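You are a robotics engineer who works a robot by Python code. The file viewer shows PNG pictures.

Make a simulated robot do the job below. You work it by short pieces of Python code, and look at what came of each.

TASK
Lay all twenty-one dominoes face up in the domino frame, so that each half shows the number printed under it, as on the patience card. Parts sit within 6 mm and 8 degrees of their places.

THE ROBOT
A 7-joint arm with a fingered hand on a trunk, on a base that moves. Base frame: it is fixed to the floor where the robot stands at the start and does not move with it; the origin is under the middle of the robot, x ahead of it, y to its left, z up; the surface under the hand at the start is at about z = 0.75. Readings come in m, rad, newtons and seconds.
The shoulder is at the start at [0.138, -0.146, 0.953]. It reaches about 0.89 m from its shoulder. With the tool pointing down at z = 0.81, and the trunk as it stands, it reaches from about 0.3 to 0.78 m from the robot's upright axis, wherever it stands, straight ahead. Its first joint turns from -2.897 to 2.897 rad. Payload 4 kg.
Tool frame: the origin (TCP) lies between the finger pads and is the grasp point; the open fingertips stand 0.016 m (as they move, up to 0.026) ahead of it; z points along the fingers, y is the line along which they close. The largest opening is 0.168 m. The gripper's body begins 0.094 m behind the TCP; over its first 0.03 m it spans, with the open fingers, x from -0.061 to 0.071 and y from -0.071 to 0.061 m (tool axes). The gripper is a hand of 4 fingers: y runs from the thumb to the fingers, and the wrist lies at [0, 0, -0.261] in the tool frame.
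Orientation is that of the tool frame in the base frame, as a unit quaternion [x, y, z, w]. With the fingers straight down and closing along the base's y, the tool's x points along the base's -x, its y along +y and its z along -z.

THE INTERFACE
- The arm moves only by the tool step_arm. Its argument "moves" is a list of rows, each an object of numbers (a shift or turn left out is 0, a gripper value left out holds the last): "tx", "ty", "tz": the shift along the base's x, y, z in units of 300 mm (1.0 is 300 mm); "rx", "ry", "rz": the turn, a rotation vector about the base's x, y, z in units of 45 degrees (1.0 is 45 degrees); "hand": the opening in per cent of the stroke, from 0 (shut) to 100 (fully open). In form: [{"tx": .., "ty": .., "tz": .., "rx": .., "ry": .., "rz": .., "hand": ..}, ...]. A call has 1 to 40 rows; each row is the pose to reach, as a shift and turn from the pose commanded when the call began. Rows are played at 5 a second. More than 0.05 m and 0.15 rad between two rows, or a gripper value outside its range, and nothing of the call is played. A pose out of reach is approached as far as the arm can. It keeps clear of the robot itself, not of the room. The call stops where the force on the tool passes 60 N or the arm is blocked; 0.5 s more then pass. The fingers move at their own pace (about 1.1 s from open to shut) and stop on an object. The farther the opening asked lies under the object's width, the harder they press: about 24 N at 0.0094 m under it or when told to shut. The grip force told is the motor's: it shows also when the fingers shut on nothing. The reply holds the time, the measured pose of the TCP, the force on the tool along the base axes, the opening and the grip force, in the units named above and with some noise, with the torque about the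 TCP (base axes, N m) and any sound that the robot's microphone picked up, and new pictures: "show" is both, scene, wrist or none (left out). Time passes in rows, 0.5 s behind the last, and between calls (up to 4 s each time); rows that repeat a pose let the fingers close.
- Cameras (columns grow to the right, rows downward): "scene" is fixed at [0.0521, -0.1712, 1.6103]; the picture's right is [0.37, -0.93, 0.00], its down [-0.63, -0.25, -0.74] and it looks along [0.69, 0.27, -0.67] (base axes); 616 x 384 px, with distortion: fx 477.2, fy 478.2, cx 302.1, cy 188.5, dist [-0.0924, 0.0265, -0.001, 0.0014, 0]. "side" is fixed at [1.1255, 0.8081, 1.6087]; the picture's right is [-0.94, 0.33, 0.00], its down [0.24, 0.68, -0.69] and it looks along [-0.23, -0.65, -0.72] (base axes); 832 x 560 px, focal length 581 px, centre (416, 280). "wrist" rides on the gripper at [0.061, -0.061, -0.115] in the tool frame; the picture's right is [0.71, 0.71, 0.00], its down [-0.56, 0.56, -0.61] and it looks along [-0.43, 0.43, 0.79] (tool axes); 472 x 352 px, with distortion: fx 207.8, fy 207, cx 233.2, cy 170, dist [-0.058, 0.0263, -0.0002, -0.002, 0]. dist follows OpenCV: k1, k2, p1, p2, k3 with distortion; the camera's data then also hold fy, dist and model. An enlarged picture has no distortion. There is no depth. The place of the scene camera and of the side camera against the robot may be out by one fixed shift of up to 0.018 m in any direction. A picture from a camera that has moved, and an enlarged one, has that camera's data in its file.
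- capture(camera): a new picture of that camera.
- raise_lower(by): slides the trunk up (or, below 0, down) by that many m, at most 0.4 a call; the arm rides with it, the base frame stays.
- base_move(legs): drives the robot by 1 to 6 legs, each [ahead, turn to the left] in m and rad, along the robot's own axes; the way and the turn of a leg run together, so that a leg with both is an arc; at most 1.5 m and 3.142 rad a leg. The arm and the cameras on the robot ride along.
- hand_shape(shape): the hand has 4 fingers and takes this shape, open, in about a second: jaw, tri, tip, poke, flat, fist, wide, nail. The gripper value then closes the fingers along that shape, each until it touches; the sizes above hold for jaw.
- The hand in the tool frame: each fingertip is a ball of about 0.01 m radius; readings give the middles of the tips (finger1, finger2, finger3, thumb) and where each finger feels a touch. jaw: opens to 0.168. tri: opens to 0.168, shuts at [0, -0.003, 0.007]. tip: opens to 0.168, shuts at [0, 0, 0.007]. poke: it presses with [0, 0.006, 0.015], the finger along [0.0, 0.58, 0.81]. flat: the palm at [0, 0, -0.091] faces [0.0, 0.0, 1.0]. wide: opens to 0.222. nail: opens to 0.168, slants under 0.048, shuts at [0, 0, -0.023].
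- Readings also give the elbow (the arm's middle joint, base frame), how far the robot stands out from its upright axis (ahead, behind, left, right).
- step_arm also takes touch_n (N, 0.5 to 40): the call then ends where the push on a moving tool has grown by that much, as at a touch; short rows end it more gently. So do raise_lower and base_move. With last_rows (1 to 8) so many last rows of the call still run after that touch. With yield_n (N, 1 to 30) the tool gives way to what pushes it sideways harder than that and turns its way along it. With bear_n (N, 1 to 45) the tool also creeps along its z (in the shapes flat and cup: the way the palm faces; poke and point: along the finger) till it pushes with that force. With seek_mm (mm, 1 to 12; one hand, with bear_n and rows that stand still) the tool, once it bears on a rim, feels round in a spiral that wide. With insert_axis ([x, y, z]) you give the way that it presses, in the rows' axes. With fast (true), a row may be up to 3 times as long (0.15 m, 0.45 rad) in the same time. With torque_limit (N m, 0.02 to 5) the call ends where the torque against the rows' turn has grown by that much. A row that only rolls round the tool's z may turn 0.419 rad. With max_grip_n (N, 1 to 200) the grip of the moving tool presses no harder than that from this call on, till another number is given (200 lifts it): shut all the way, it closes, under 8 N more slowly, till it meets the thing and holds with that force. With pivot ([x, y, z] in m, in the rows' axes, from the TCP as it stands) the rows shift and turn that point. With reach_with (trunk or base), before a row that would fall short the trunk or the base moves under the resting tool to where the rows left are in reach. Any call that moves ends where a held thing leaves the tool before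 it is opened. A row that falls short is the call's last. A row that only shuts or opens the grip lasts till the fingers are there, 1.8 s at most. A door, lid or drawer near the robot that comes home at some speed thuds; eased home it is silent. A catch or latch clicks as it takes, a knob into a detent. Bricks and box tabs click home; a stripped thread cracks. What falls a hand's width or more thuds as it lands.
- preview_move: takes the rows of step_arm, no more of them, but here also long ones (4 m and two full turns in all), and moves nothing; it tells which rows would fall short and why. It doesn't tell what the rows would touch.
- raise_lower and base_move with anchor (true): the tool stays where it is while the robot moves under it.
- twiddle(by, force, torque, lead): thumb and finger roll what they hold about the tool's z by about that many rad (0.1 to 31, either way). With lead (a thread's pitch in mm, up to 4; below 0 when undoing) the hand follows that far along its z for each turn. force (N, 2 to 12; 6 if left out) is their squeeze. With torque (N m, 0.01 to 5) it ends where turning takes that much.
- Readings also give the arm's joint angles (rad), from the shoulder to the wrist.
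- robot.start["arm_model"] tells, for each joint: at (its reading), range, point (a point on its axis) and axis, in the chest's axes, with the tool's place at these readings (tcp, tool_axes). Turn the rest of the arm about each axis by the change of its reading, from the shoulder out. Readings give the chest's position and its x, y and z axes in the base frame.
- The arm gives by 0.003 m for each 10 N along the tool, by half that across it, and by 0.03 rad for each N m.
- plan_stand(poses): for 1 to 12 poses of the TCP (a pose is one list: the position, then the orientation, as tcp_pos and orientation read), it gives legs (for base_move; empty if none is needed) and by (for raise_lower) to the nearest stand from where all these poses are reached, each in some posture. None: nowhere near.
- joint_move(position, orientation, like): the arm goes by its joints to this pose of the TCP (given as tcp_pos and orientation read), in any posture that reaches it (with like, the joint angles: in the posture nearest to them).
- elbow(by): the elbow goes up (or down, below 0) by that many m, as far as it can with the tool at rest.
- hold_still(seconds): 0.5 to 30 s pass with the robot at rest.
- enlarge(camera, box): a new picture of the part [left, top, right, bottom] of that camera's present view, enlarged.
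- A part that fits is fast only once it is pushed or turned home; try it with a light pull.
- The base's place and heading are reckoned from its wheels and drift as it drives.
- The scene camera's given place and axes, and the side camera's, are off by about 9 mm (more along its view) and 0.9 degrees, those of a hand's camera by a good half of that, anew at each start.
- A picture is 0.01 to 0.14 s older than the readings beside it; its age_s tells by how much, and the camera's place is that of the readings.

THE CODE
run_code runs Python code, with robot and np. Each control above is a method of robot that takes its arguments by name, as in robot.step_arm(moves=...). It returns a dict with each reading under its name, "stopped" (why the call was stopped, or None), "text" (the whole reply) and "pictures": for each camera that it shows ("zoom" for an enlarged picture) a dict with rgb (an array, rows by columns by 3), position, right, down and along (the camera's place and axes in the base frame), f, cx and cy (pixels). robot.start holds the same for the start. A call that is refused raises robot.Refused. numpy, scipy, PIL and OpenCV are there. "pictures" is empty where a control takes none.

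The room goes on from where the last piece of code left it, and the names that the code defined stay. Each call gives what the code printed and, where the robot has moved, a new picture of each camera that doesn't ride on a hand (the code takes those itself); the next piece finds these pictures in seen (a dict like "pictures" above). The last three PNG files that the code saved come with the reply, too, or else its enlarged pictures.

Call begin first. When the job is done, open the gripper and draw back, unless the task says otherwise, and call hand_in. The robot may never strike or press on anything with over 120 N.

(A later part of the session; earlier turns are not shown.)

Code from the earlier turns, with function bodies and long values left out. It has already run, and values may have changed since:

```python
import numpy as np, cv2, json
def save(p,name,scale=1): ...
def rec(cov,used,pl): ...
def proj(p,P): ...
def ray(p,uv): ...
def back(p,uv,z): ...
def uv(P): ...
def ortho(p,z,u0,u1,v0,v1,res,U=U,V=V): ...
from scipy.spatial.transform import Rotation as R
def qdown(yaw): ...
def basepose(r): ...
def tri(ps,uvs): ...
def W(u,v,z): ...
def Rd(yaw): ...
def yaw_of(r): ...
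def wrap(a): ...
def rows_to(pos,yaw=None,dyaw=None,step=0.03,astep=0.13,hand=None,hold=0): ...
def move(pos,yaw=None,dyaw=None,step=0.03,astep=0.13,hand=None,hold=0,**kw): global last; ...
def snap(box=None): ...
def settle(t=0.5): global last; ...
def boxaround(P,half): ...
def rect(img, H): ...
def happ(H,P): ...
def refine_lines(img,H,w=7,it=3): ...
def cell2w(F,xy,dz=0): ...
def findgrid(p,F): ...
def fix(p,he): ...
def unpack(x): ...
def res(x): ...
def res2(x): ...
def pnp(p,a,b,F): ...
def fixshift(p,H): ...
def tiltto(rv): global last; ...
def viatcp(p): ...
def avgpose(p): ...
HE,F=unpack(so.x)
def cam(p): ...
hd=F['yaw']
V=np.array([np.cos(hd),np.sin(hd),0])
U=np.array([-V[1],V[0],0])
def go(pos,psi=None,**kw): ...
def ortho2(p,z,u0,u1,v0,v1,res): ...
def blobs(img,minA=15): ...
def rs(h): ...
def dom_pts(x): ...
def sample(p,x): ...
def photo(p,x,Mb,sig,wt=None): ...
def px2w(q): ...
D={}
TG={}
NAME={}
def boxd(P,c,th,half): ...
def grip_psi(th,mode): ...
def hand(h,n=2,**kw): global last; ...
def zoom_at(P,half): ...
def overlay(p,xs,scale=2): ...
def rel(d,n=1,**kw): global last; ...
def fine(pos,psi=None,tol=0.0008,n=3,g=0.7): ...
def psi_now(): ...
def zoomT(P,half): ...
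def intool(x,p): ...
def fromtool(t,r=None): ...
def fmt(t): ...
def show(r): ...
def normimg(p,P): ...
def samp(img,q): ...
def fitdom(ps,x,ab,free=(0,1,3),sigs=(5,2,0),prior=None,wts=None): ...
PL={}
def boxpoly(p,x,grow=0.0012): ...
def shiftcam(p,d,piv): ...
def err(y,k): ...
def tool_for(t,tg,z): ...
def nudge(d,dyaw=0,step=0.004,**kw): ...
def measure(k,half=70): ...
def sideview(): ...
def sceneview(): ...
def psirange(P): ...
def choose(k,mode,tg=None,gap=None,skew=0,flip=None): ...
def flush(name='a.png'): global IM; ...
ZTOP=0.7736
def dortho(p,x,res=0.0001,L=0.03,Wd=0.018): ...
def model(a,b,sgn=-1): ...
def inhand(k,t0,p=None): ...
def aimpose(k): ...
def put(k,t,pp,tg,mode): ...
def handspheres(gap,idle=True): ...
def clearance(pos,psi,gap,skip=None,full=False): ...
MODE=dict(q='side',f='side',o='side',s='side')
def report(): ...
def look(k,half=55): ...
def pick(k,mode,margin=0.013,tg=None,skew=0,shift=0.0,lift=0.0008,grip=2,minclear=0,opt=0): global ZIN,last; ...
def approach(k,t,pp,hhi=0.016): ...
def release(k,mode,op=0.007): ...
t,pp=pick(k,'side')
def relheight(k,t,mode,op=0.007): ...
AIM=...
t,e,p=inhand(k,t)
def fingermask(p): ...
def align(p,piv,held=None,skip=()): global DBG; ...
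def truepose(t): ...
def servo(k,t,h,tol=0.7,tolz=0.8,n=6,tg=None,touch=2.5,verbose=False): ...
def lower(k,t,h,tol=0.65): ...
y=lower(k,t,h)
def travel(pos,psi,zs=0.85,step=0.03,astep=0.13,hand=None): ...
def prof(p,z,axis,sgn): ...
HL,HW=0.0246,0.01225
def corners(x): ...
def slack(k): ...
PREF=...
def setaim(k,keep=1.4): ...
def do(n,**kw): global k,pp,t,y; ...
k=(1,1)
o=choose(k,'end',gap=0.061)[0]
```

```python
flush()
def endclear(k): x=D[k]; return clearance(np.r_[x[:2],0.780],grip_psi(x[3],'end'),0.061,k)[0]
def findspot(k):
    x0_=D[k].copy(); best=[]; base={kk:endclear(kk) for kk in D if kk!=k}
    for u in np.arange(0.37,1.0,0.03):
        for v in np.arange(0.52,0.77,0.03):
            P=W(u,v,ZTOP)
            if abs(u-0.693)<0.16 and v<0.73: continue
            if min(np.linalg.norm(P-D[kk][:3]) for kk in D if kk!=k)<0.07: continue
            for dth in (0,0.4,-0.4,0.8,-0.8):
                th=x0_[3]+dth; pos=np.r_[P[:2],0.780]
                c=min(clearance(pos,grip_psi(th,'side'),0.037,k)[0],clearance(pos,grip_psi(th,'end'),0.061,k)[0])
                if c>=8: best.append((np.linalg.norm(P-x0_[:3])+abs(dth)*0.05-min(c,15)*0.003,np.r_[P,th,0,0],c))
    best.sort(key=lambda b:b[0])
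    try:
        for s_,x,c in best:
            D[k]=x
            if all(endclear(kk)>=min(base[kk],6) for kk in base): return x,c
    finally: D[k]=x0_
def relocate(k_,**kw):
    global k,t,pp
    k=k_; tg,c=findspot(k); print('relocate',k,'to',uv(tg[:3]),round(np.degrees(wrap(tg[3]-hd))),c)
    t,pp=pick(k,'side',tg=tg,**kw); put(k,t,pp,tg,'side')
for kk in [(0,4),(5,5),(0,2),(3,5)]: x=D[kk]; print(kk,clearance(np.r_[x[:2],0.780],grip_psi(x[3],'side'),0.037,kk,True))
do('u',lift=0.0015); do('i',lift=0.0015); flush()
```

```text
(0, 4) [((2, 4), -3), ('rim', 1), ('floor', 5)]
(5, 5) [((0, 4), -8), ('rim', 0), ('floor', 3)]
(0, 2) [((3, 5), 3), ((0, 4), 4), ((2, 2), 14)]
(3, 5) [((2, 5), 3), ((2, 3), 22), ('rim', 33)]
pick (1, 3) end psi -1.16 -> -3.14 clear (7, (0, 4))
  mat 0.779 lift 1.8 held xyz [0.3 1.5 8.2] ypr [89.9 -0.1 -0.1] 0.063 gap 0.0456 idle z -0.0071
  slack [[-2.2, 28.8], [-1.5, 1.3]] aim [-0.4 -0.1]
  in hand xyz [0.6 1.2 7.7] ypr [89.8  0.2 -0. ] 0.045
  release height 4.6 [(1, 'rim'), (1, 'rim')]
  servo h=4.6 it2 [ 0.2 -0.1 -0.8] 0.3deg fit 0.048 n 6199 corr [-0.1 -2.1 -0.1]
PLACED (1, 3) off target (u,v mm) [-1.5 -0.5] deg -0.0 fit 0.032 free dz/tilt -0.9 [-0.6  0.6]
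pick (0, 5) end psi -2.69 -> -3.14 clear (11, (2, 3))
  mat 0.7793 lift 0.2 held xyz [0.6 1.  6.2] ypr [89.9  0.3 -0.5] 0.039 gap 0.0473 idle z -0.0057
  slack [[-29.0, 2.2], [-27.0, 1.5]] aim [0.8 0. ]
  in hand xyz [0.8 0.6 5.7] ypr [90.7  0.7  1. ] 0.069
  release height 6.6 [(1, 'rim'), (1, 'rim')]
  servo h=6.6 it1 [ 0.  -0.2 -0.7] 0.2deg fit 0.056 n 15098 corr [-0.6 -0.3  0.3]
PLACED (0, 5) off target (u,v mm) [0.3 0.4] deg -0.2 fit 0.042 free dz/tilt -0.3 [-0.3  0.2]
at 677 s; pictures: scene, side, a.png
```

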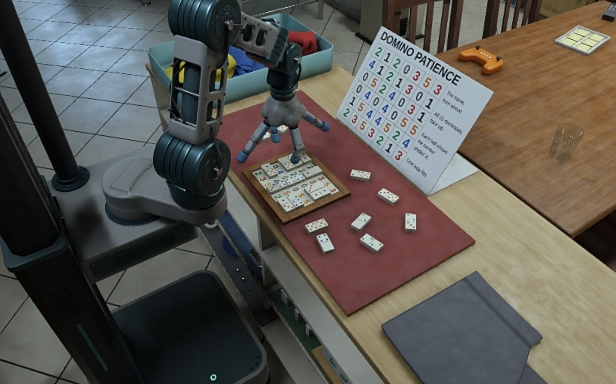

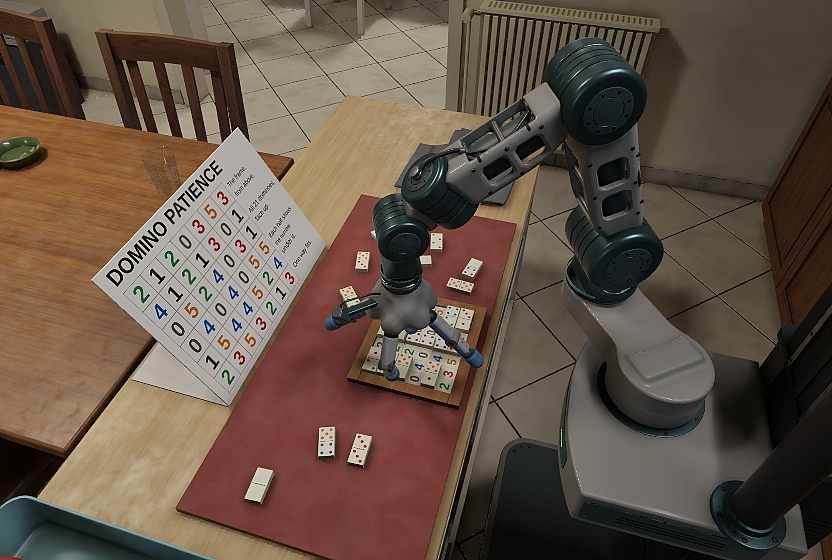

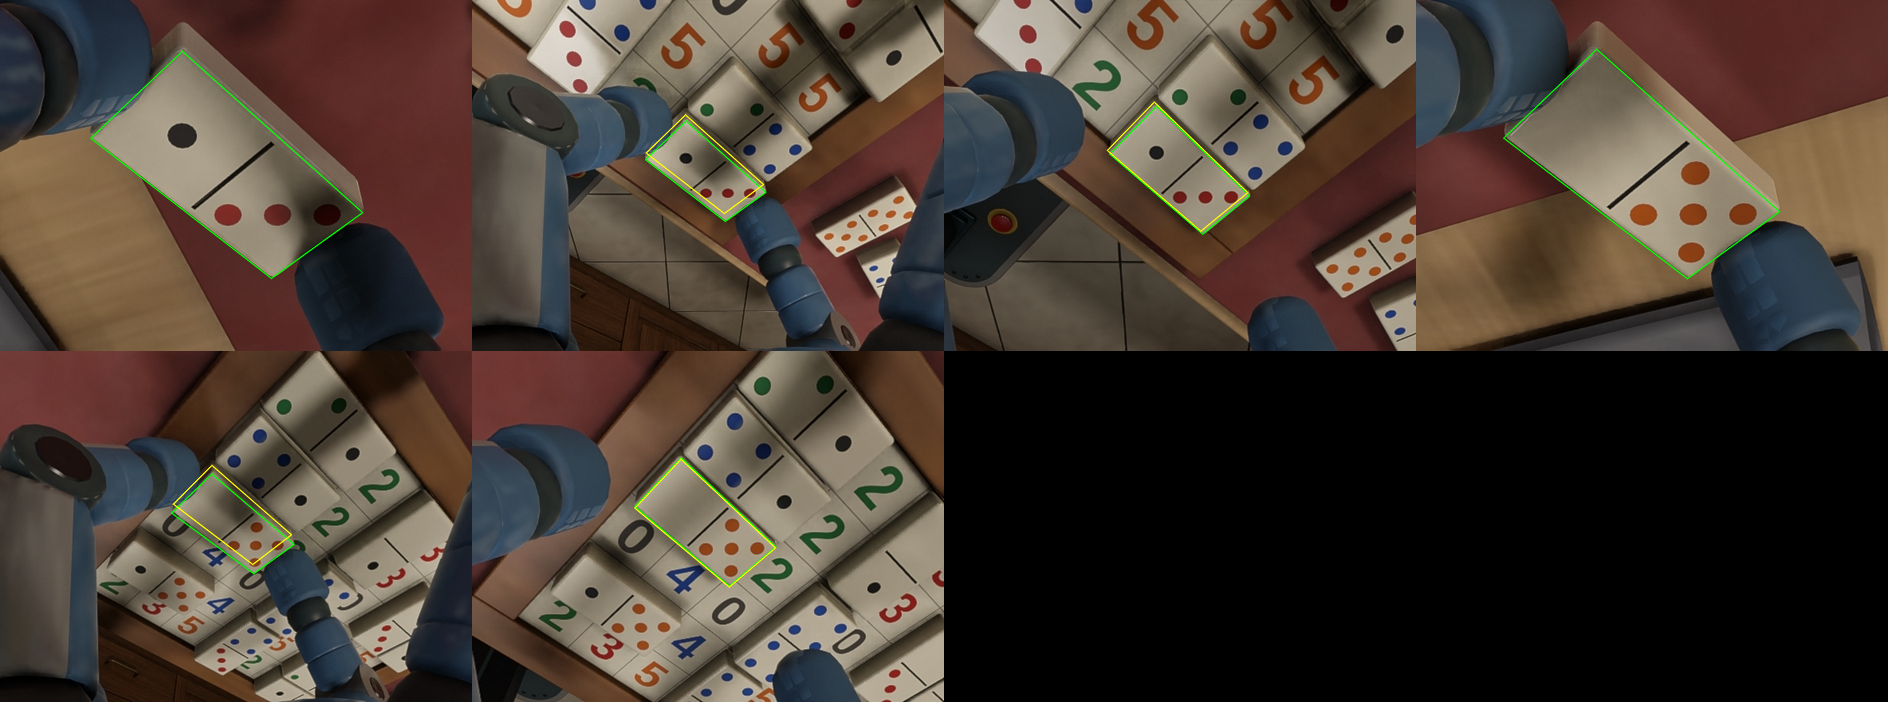

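```python
do('t',lift=0.0015); relocate((0,2)); flush()
for kk,m,g in (((0,4),'side',0.037),((5,5),'end',0.061)):
    x=D[kk]
    for sk in (-0.2,-0.15,-0.1,-0.05,0.1): print(kk,m,sk,clearance(np.r_[x[:2],0.780],grip_psi(x[3],m)+sk,g,kk,True))
```

```text
pick (2, 3) end psi -0.73 -> -0.0 clear (3, (0, 2))
  mat 0.78 lift 0.6 held xyz [-0.  -0.   8.1] ypr [-89.9  -0.4  -0.1] 0.038 gap 0.0473 idle z -0.0075
  slack [[-28.1, 2.2], [-1.5, 2.3]] aim [ 0.4 -0.1]
  in hand xyz [-0. -0.  8.] ypr [-89.9  -0.4   0.1] 0.044
  release height 4.2 [(1, 'rim'), (1, 'rim')]
  servo h=4.2 it1 [ 0.3 -0.4 -0. ] -0.2deg fit 0.053 n 4163 corr [0.  0.2 1.4]
PLACED (2, 3) off target (u,v mm) [-0.5 -1.1] deg -0.0 fit 0.036 free dz/tilt -0.4 [ 0.1 -0.2]
relocate (0, 2) to [[0.46  0.7   0.774]] -5 16
pick (0, 2) side psi -2.82 -> -3.22 clear (3, (3, 5))
  mat 0.7798 lift 0.0 held xyz [ 0.2 -1.1  6. ] ypr [179.9  -2.7  -0.7] 0.031 gap 0.0207 idle z -0.0065
  put clear (24, (2, 2))
STOP stopped in row 5: the force on the tool changed by as much as was asked; the commanded pose now lies on the row's line, as far along as the tool got
  put at [[0.46  0.699 0.774]]
(0, 4) side -0.2 [((1, 1), -2), ('rim', 1), ('floor', 5)]
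(0, 4) side -0.15 [((1, 1), -1), ('rim', 1), ('floor', 5)]
(0, 4) side -0.1 [('rim', 1), ((1, 1), 3), ('floor', 5)]
(0, 4) side -0.05 [('rim', 1), ((2, 4), 1), ('floor', 5)]
(0, 4) side 0.1 [((2, 4), -5), ('rim', 1), ('floor', 5)]
(5, 5) end -0.2 [((0, 3), -4), ('floor', 5), ((4, 4), 13)]
(5, 5) end -0.15 [((0, 3), 1), ('floor', 5), ((2, 4), 8)]
(5, 5) end -0.1 [((2, 4), 3), ('floor', 5), ((0, 3), 7)]
(5, 5) end -0.05 [((2, 4), -3), ('floor', 5), ((4, 4), 10)]
(5, 5) end 0.1 [((2, 4), -6), ('floor', 5), ((1, 3), 6)]
at 753 s; pictures: scene, side, a.png
```

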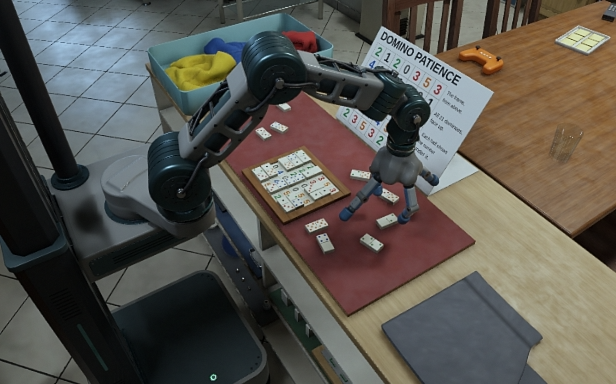

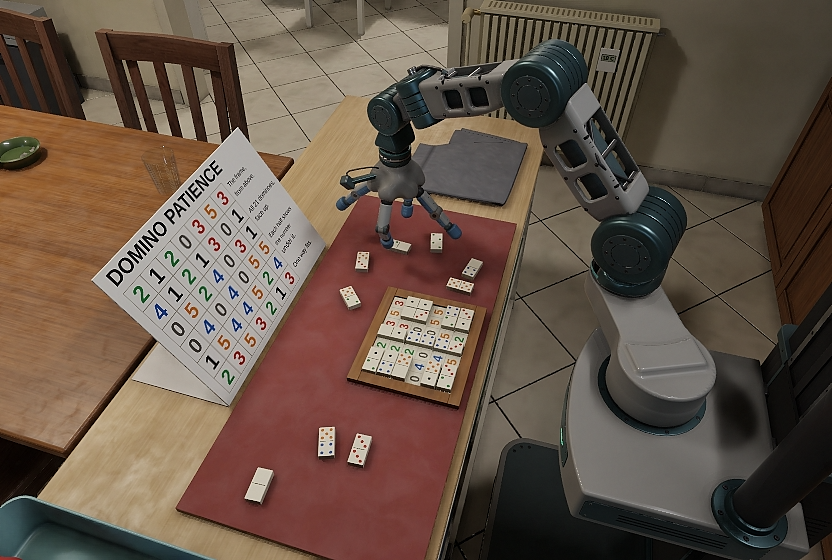

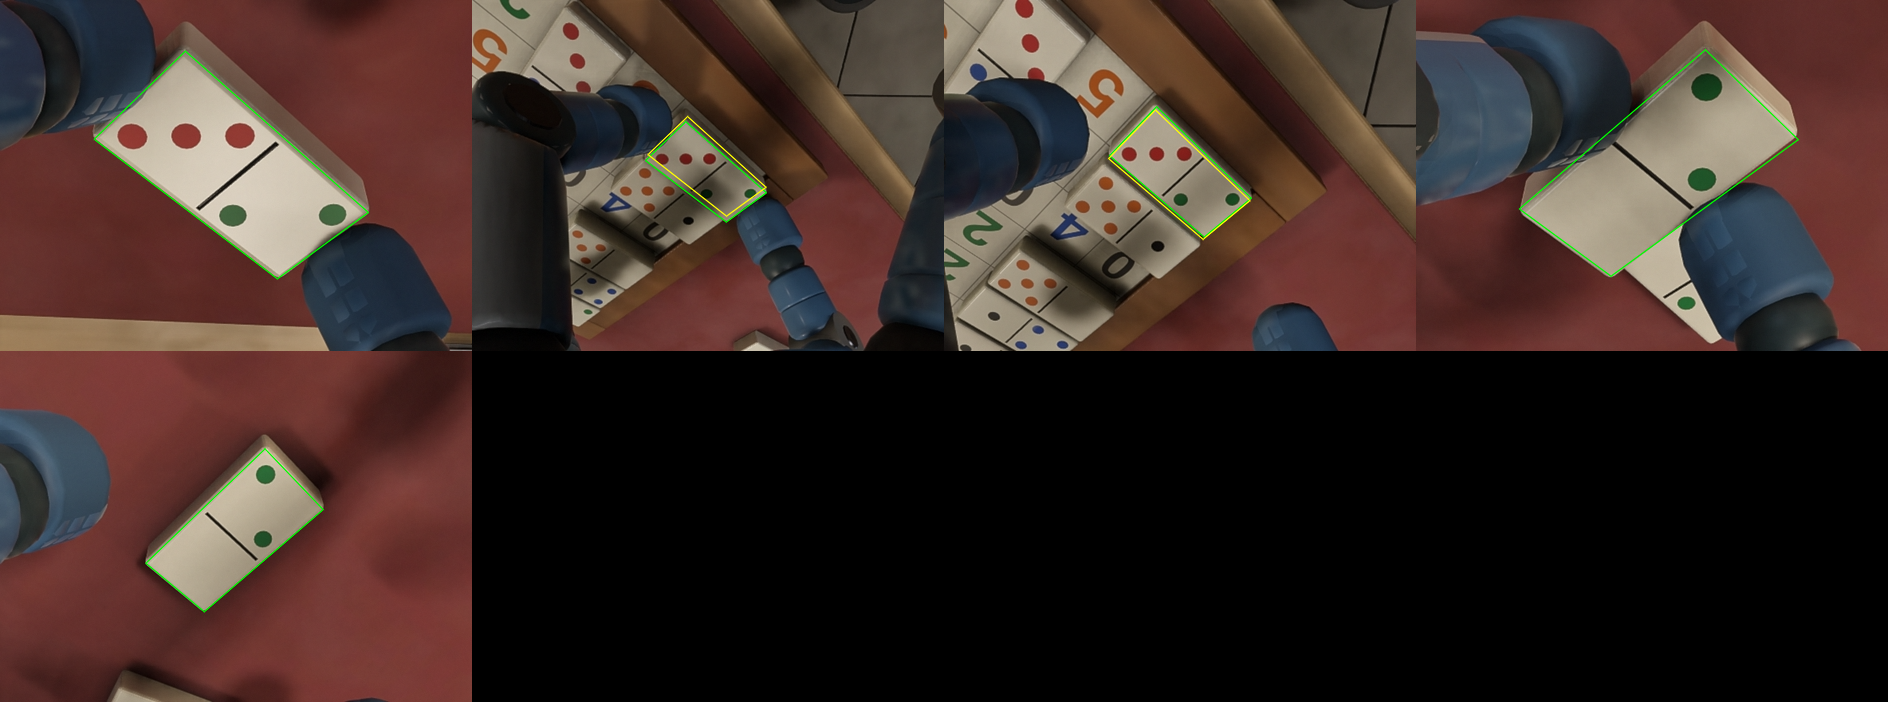

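```python
do('n',lift=0.0015,skew=-0.11); report(); flush()
```

```text
pick (5, 5) end psi -1.76 -> -0.11 clear (4, (2, 4))
  mat 0.7797 lift 2.2 held xyz [-0.3 -0.8  7.2] ypr [95.4  1.1 -0. ] 0.076 gap 0.0459 idle z -0.0061
  slack [[-2.2, 27.4], [-1.8, 2.4]] aim [-0.8  0. ]
  in hand xyz [-0.8 -0.3  8.3] ypr [95.6  0.3 -0.1] 0.098
  release height 3.8 [(1, 'rim'), (1, 'rim')]
  servo h=3.8 it1 [-0.  -0.2  0.7] 0.2deg fit 0.054 n 15845 corr [-1.2  1.3 -0.1]
PLACED (5, 5) off target (u,v mm) [-1.2 -0.4] deg -0.8 fit 0.051 free dz/tilt -0.4 [-0.  -0.1]
b (2, 2) end [((0, 2), 10), ((3, 5), 35), ((0, 4), 53)]
d (3, 3) end [((4, 5), 29), ('rim', 53), ((0, 0), 55)]
e (3, 5) end [('card', -7), ((2, 5), 20), ((0, 2), 32)]
j (0, 2) end [((2, 2), 15), ('rim', 20), ('floor', 22)]
l (0, 0) end [('tub', 45), ((3, 3), 54), ((4, 5), 61)]
m (0, 4) end [((2, 2), 13), ((0, 2), 14), ('rim', 39)]
p (4, 5) end [((3, 3), 21), ((0, 0), 30), ('rim', 60)]
r (2, 5) end [('rim', 20), ('floor', 22), ('card', 28)]
at 791 s; pictures: scene, side, a.png
```

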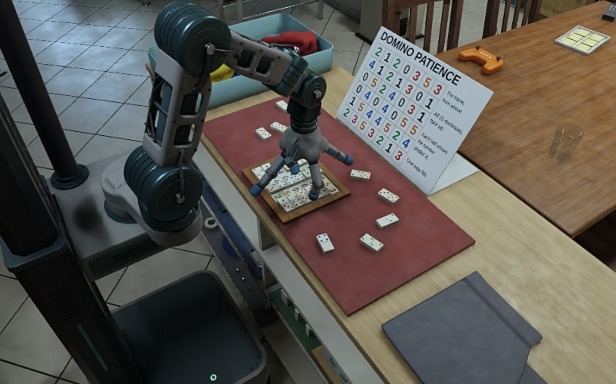

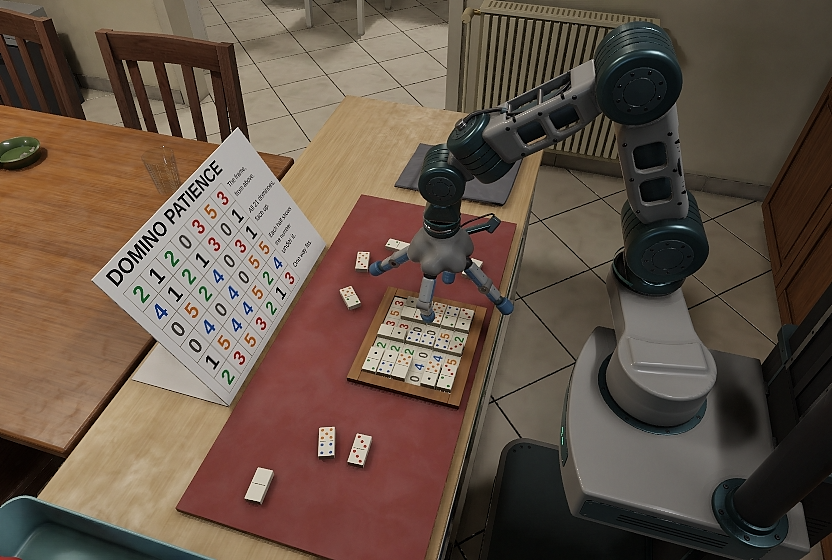

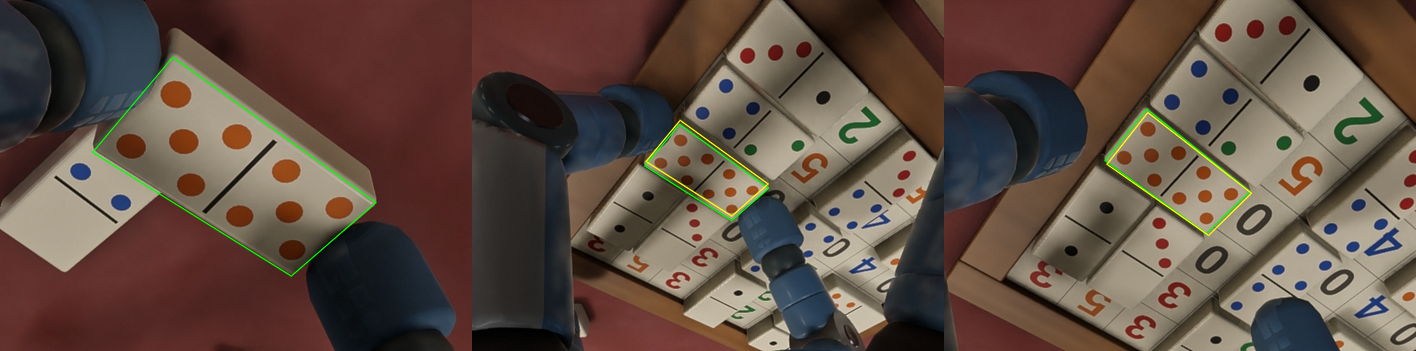

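```python
def survey(view=None,update=True):
    sv=view or sideview(); out=[]
    for kk,x in PL.items():
        xs,e=fitdom(sv,x,kk,sigs=(3,0)); I=sample(sv,xs); vis_=((I[...,1]>0.75*I[...,0])&(I[...,2]<I[...,0]*1.02)&(I[...,1]>90)).mean()
        good=e<0.07 and vis_>0.6 and np.linalg.norm(xs[:2]-x[:2])<0.003
        ee=err(xs,kk); out.append(f"{kk}:{np.round(-ee[0][:2],1)} {-ee[1]:.1f}deg moved {np.linalg.norm(xs[:2]-x[:2])*1000:.1f}{'' if good else ' (unsure %.2f %.2f)'%(e,vis_)}")
        if good and update: PL[kk]=xs
    print('\n'.join(out)); return sv
relocate((3,5))
sv=survey(); save(sv,'b.png')
do('m',lift=0.0015); flush()
```

```text
relocate (3, 5) to [[0.4   0.76  0.774]] -75 16
pick (3, 5) side psi -1.32 -> -1.32 clear (3, (2, 5))
  mat 0.7799 lift 1.5 held xyz [0.3 0.4 7.8] ypr [ 0.2 -0.2 -0.3] 0.059 gap 0.0208 idle z -0.0063
  put clear (36, (0, 2))
STOP stopped in row 6: the force on the tool changed by as much as was asked; the commanded pose now lies on the row's line, as far along as the tool got
  put at [[0.399 0.76  0.774]]
(0, 1):[-0.2  0.8] 0.6deg moved 0.1
(4, 4):[-0.8 -0.6] 0.6deg moved 0.0
(3, 4):[ 0.4 -0.5] 0.1deg moved 0.0
(1, 4):[ 0.3 -0.1] 0.0deg moved 0.1
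(1, 5):[0.9 0.7] -0.0deg moved 0.0
(2, 4):[-0.4 -0.3] -0.2deg moved 0.0
(0, 3):[-0.7  0.1] -0.0deg moved 0.1
(1, 1):[-0.9  0.3] 0.5deg moved 0.1
(1, 2):[1.8 0.3] 0.0deg moved 0.1
(1, 3):[-1.5 -0.5] -0.0deg moved 0.0
(0, 5):[0.3 0.4] -0.2deg moved 0.0
(2, 3):[-0.5 -1.1] -0.0deg moved 0.0
(5, 5):[-1.1 -0.4] -0.8deg moved 0.1
pick (0, 4) end psi -3.34 -> -0.0 clear (13, (2, 2))
  mat 0.7797 lift 2.2 held xyz [-1.4 -0.3  8.2] ypr [-90.1   1.1   0.1] 0.057 gap 0.0473 idle z -0.0056
  slack [[-29.0, 2.2], [-0.9, 2.0]] aim [0.8 0.5]
  in hand xyz [-1.1 -0.3  8.1] ypr [-89.7   0.5  -0.8] 0.055
  release height 4.0 [(1, 'rim'), (1, 'rim')]
  servo h=4.0 it1 [-0.3  0.1 -0. ] 0.2deg fit 0.047 n 9425 corr [-1.8 -0.9  1.1]
PLACED (0, 4) off target (u,v mm) [ 1.3 -0.1] deg -0.5 fit 0.036 free dz/tilt -0.4 [ 0.2 -0.2]
at 870 s; pictures: scene, side, b.png, a.png
```

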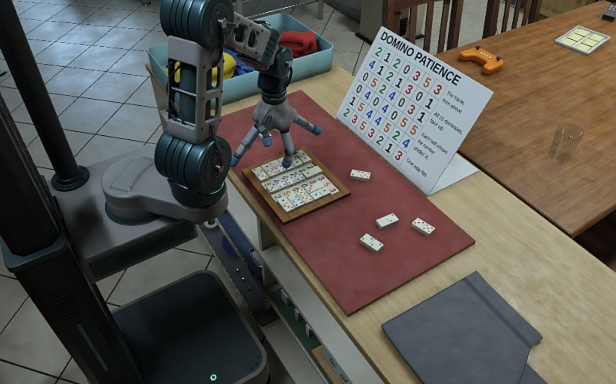

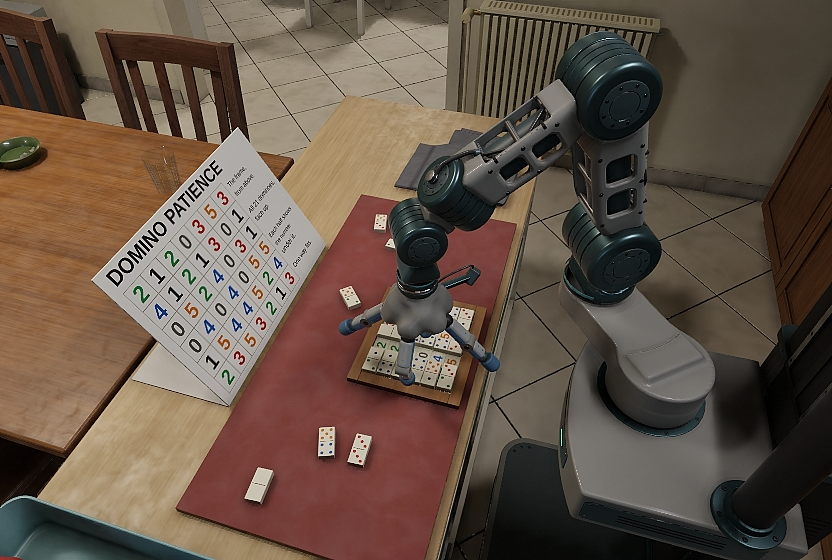

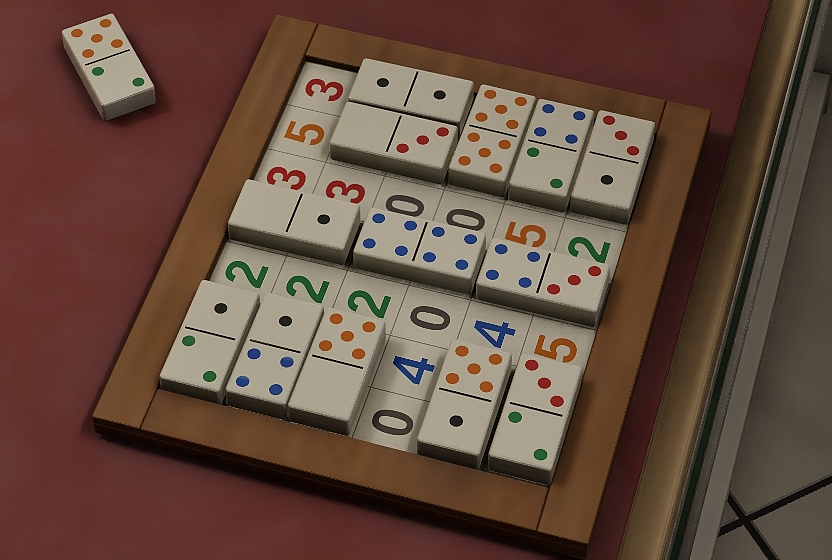

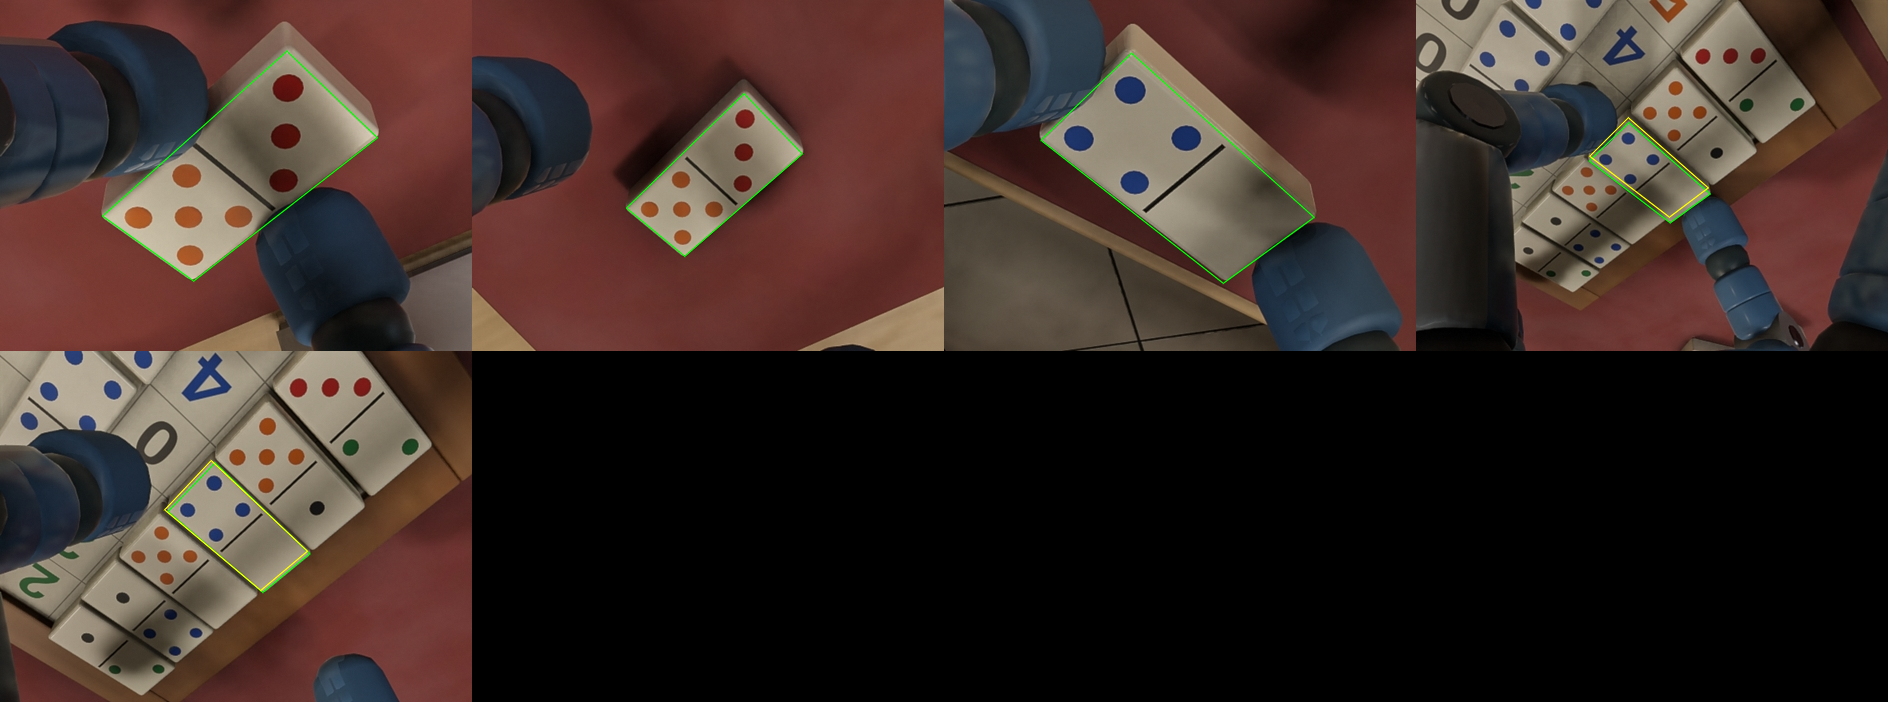

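```python
def approach(k,t,pp,hhi=0.016):
    tg=aimpose(k); pp=pp+wrap(tg[3]-t[3]-hd-pp); off=Rd(hd+pp).apply(t[:3]); pos=tg[:3]-off
    travel(pos,pp,step=0.02,astep=0.1); go(pos+[0,0,hhi+0.003],pp,step=0.008,touch_n=3); settle()
    t2,e,p=inhand(k,t); print('  in hand',fmt(t2),round(e,3))
    assert e<0.12 and np.abs(t2[4:]).max()<0.12 and np.abs(t2[:3]-t[:3]).max()<0.002
    ok,y,q=servo(k,t2,hhi,tol=0.7,tolz=2,n=5,tg=tg,verbose=False); return t2
do('e',lift=0.0015); do('b',lift=0.0015); flush()
```

```text
pick (3, 5) end psi -2.9 -> -0.0 clear (16, (0, 2))
  mat 0.7799 lift -0.2 held xyz [-1.1  0.   7.1] ypr [89.5  1.1  0.4] 0.051 gap 0.0473 idle z -0.007
  slack [[-2.2, 28.0], [-1.9, 1.5]] aim [-0.4  0.1]
  in hand xyz [-1.4  0.3  7.6] ypr [89.6  0.9  0.7] 0.058
  release height 4.6 [(1, 'rim'), (1, 'rim')]
  servo h=4.6 it3 [-0.1  0.1 -0.5] 0.0deg fit 0.047 n 10302 corr [0.3 0.5 0. ]
PLACED (3, 5) off target (u,v mm) [-0.5 -1.1] deg 1.3 fit 0.047 free dz/tilt -0.5 [-0.1  0.1]
pick (2, 2) end psi -2.9 -> -1.57 clear (10, (0, 2))
  mat 0.7798 lift 1.0 held xyz [1.4 1.3 7.2] ypr [89.9  0.6 -0.3] 0.042 gap 0.047 idle z -0.0073
  slack [[-1.5, 2.6], [-106.8, 2.2]] aim [0.  0.6]
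  in hand xyz [1.5 1.3 7.3] ypr [90.1  0.4 -0.2] 0.044
  release height 5.0 [(1, 'rim'), (1, 'rim')]
  servo h=5.0 it1 [ 0.4 -0.1 -0.2] -0.0deg fit 0.045 n 9238 corr [0.3 0.1 1.1]
PLACED (2, 2) off target (u,v mm) [-0.8  0.5] deg -0.1 fit 0.035 free dz/tilt -0.5 [-0.3  0.5]
at 954 s; pictures: scene, side, a.png
```

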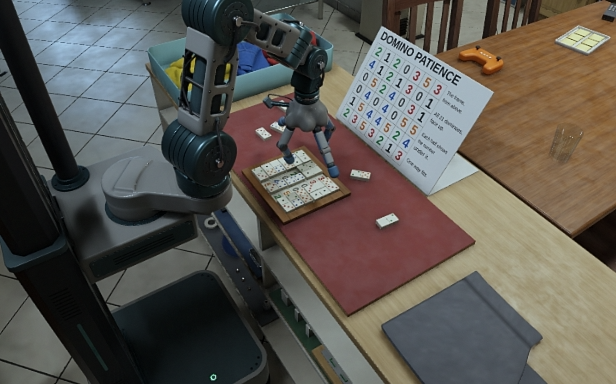

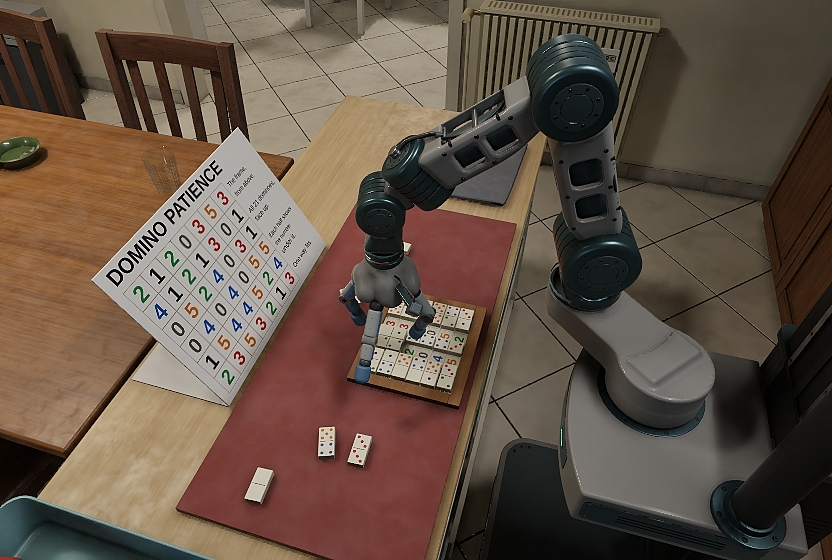

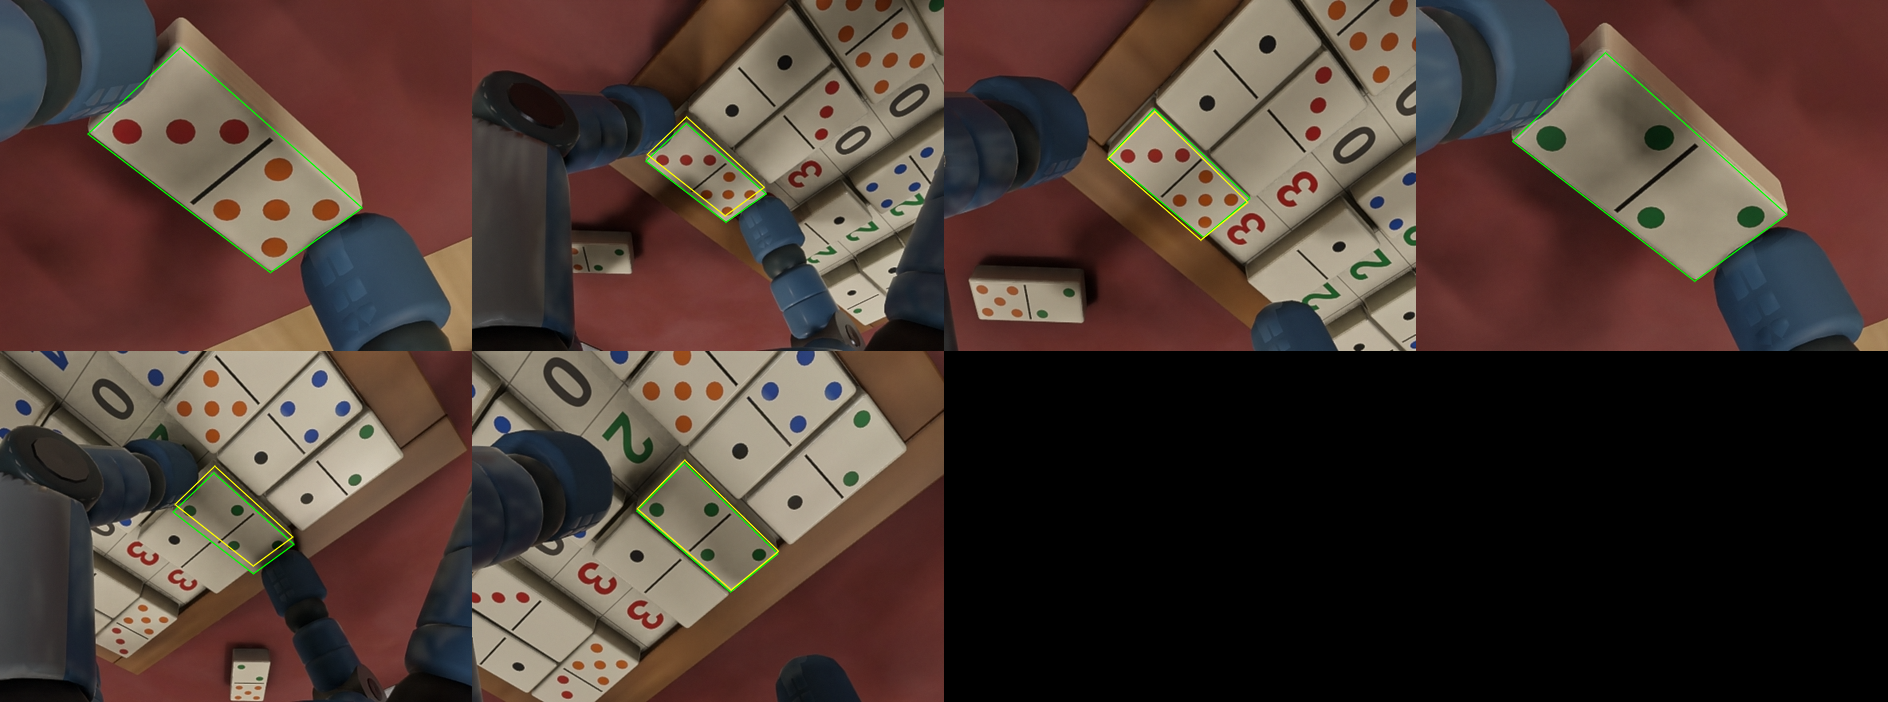

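```python
do('d',lift=0.0015); do('p',lift=0.0015); flush()
```

```text
pick (3, 3) end psi 0.06 -> -1.57 clear (29, (4, 5))
  mat 0.7794 lift 0.1 held xyz [-0.5  1.2  7.5] ypr [-89.9  -0.3  -0. ] 0.038 gap 0.0469 idle z -0.0056
  slack [[-2.3, 1.2], [-106.8, 2.2]] aim [-0.2  0.6]
  in hand xyz [-0.2  1.   7. ] ypr [-90.   -0.6  -0.4] 0.044
  release height 5.2 [(1, 'rim'), (1, 'rim')]
  servo h=5.2 it2 [0.2 0.2 0.1] 0.1deg fit 0.038 n 9527 corr [-0.   0.1  0.5]
PLACED (3, 3) off target (u,v mm) [-0.5  0.5] deg 0.2 fit 0.042 free dz/tilt -0.7 [ 0.4 -0.5]
pick (4, 5) end psi 0.37 -> -1.57 clear (30, (0, 0))
  mat 0.7799 lift 1.3 held xyz [-1.4  0.1  8.6] ypr [-90.2   0.3   0.1] 0.044 gap 0.0458 idle z -0.0059
  slack [[-1.2, 1.9], [-2.2, 55.8]] aim [ 0.2 -0.6]
  in hand xyz [-1.2 -0.1  8.2] ypr [-90.3  -0.1  -0.2] 0.06
  release height 4.0 [(1, 'rim'), (1, 'rim')]
  servo h=4.0 it2 [-0.  -0.  -0.2] 0.1deg fit 0.069 n 20639 corr [-0.1 -1.  -0.5]
PLACED (4, 5) off target (u,v mm) [0.8 0.2] deg -0.4 fit 0.05 free dz/tilt -0.5 [ 0.3 -0.3]
at 1029 s; pictures: scene, side, a.png
```

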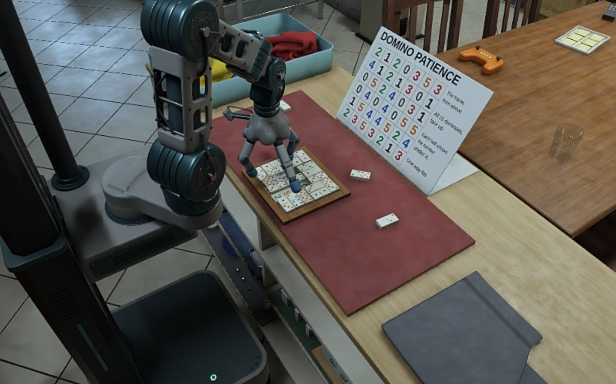

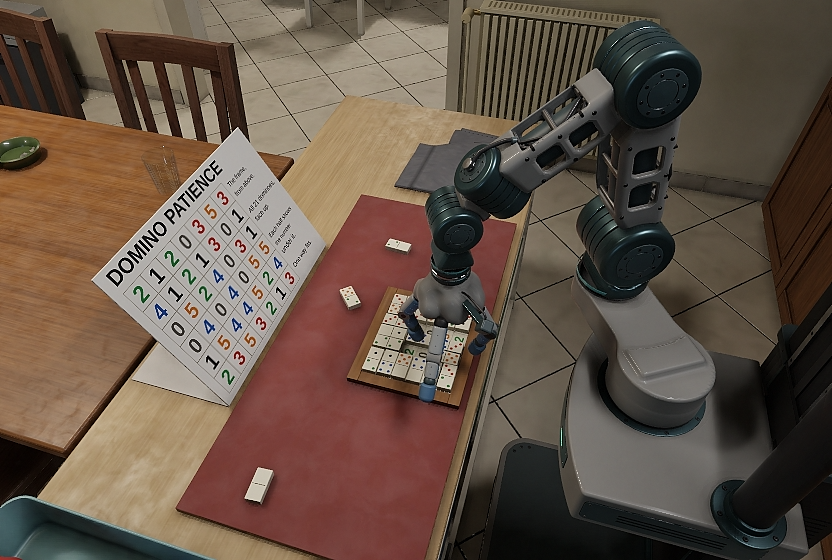

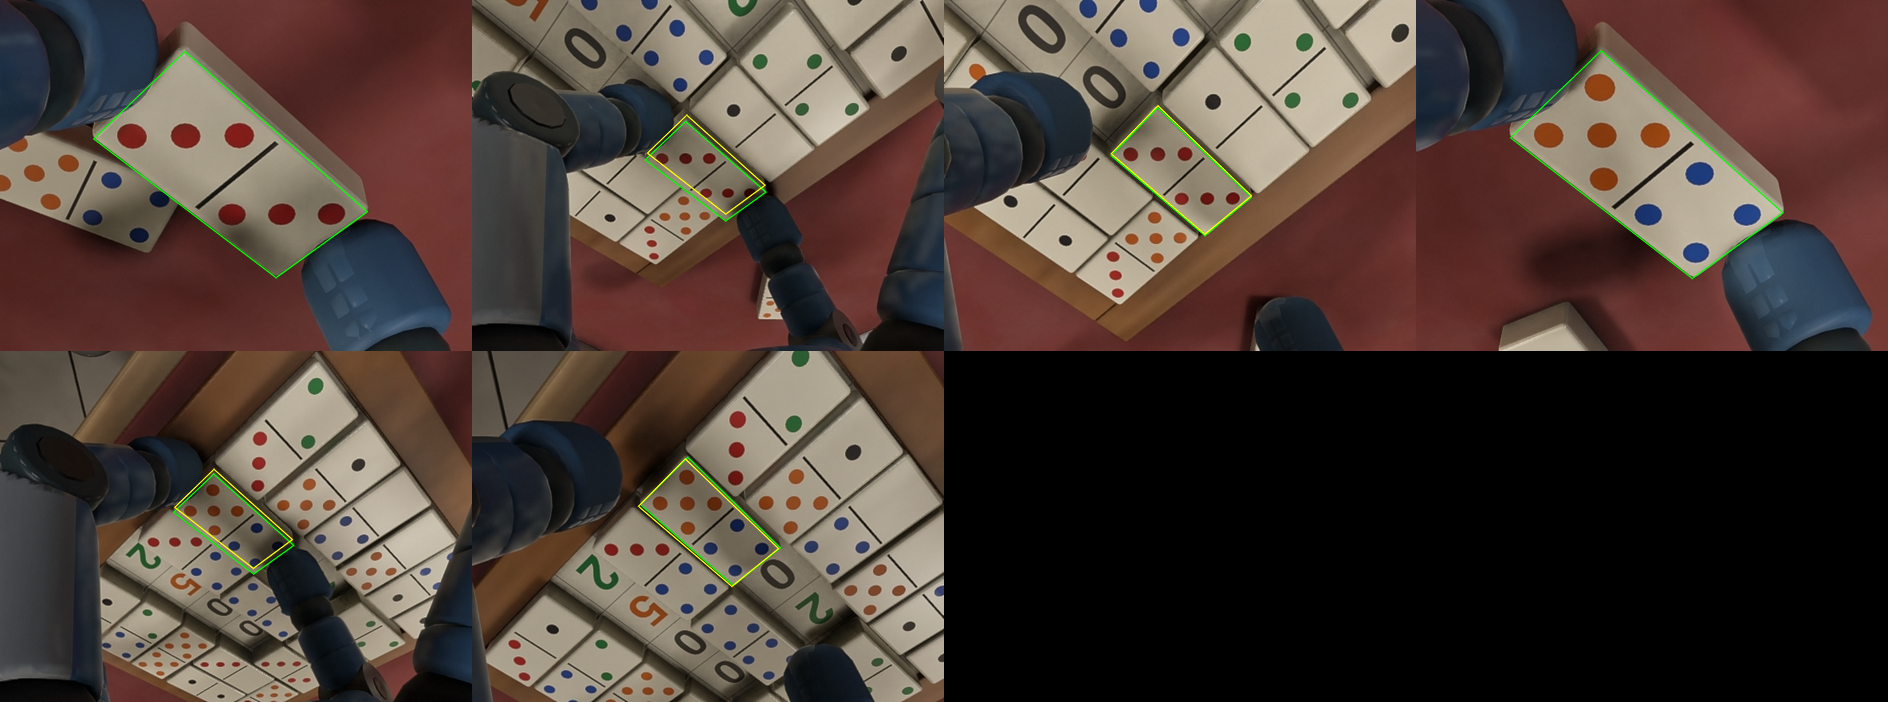

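```python
do('r',lift=0.0015)
k=NAME['j']; t,pp=pick(k,'end',lift=0.0025); sv=survey(); save(sv,'b.png'); setaim(k,keep=3); print(np.round(slack(NAME['l']),1)); flush()
```

```text
pick (2, 5) end psi -2.4 -> -1.57 clear (20, 'rim')
  mat 0.7787 lift 1.8 held xyz [0.3 1.4 7.1] ypr [90.   0.8 -0.2] 0.037 gap 0.0483 idle z -0.0062
  slack [[-2.7, 2.0], [-2.2, 55.7]] aim [ 0.  -0.6]
  in hand xyz [0.3 1.5 7.3] ypr [90.2  0.6  0.1] 0.061
  release height 5.0 [(1, 'rim'), (1, 'rim')]
  servo h=5.0 it1 [-0.   0.2  0.7] 0.2deg fit 0.065 n 16467 corr [ 0.2 -0.5  0. ]
PLACED (2, 5) off target (u,v mm) [-1.7 -1.3] deg -0.6 fit 0.049 free dz/tilt -0.4 [-0.4  0.4]
pick (0, 2) end psi -1.65 -> -1.57 clear (20, 'rim')
  mat 0.7806 lift 1.9 held xyz [ 1.1 -0.4  8.8] ypr [89.1  0.2 -1.9] 0.04 gap 0.0464 idle z -0.0058
(0, 1):[-0.2  0.8] 0.6deg moved 0.0
(4, 4):[-0.8 -0.6] 0.6deg moved 0.0
(3, 4):[ 0.3 -0.5] 0.3deg moved 0.1
(1, 4):[ 0.3 -0.1] 0.0deg moved 0.0
(1, 5):[0.9 0.7] -0.1deg moved 0.0
(2, 4):[-0.4 -0.3] -0.2deg moved 0.0
(0, 3):[-0.7  0.1] -0.0deg moved 0.0
(1, 1):[-0.9  0.3] 0.5deg moved 0.0
(1, 2):[1.8 0.3] 0.0deg moved 0.0
(1, 3):[-1.5 -0.5] -0.0deg moved 0.0
(0, 5):[0.3 0.4] -0.2deg moved 0.0
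(2, 3):[-0.5 -1.1] -0.0deg moved 0.0
(5, 5):[-1.1 -0.4] -0.8deg moved 0.0
(0, 4):[ 1.3 -0.1] -0.5deg moved 0.0
(3, 5):[-0.5 -1.1] 1.3deg moved 0.0
(2, 2):[-0.8  0.5] -0.1deg moved 0.0
(3, 3):[-0.5  0.5] 0.3deg moved 0.0
(4, 5):[0.8 0.1] -0.3deg moved 0.1
(2, 5):[-1.8 -1.3] -0.6deg moved 0.1
  slack [[-2.1, 2.6], [-2.8, 3.6]] aim [0.2 0.2]
[[-2.3  0.6]
 [-4.2  3.5]]
at 1083 s; pictures: scene, side, b.png, a.png
```

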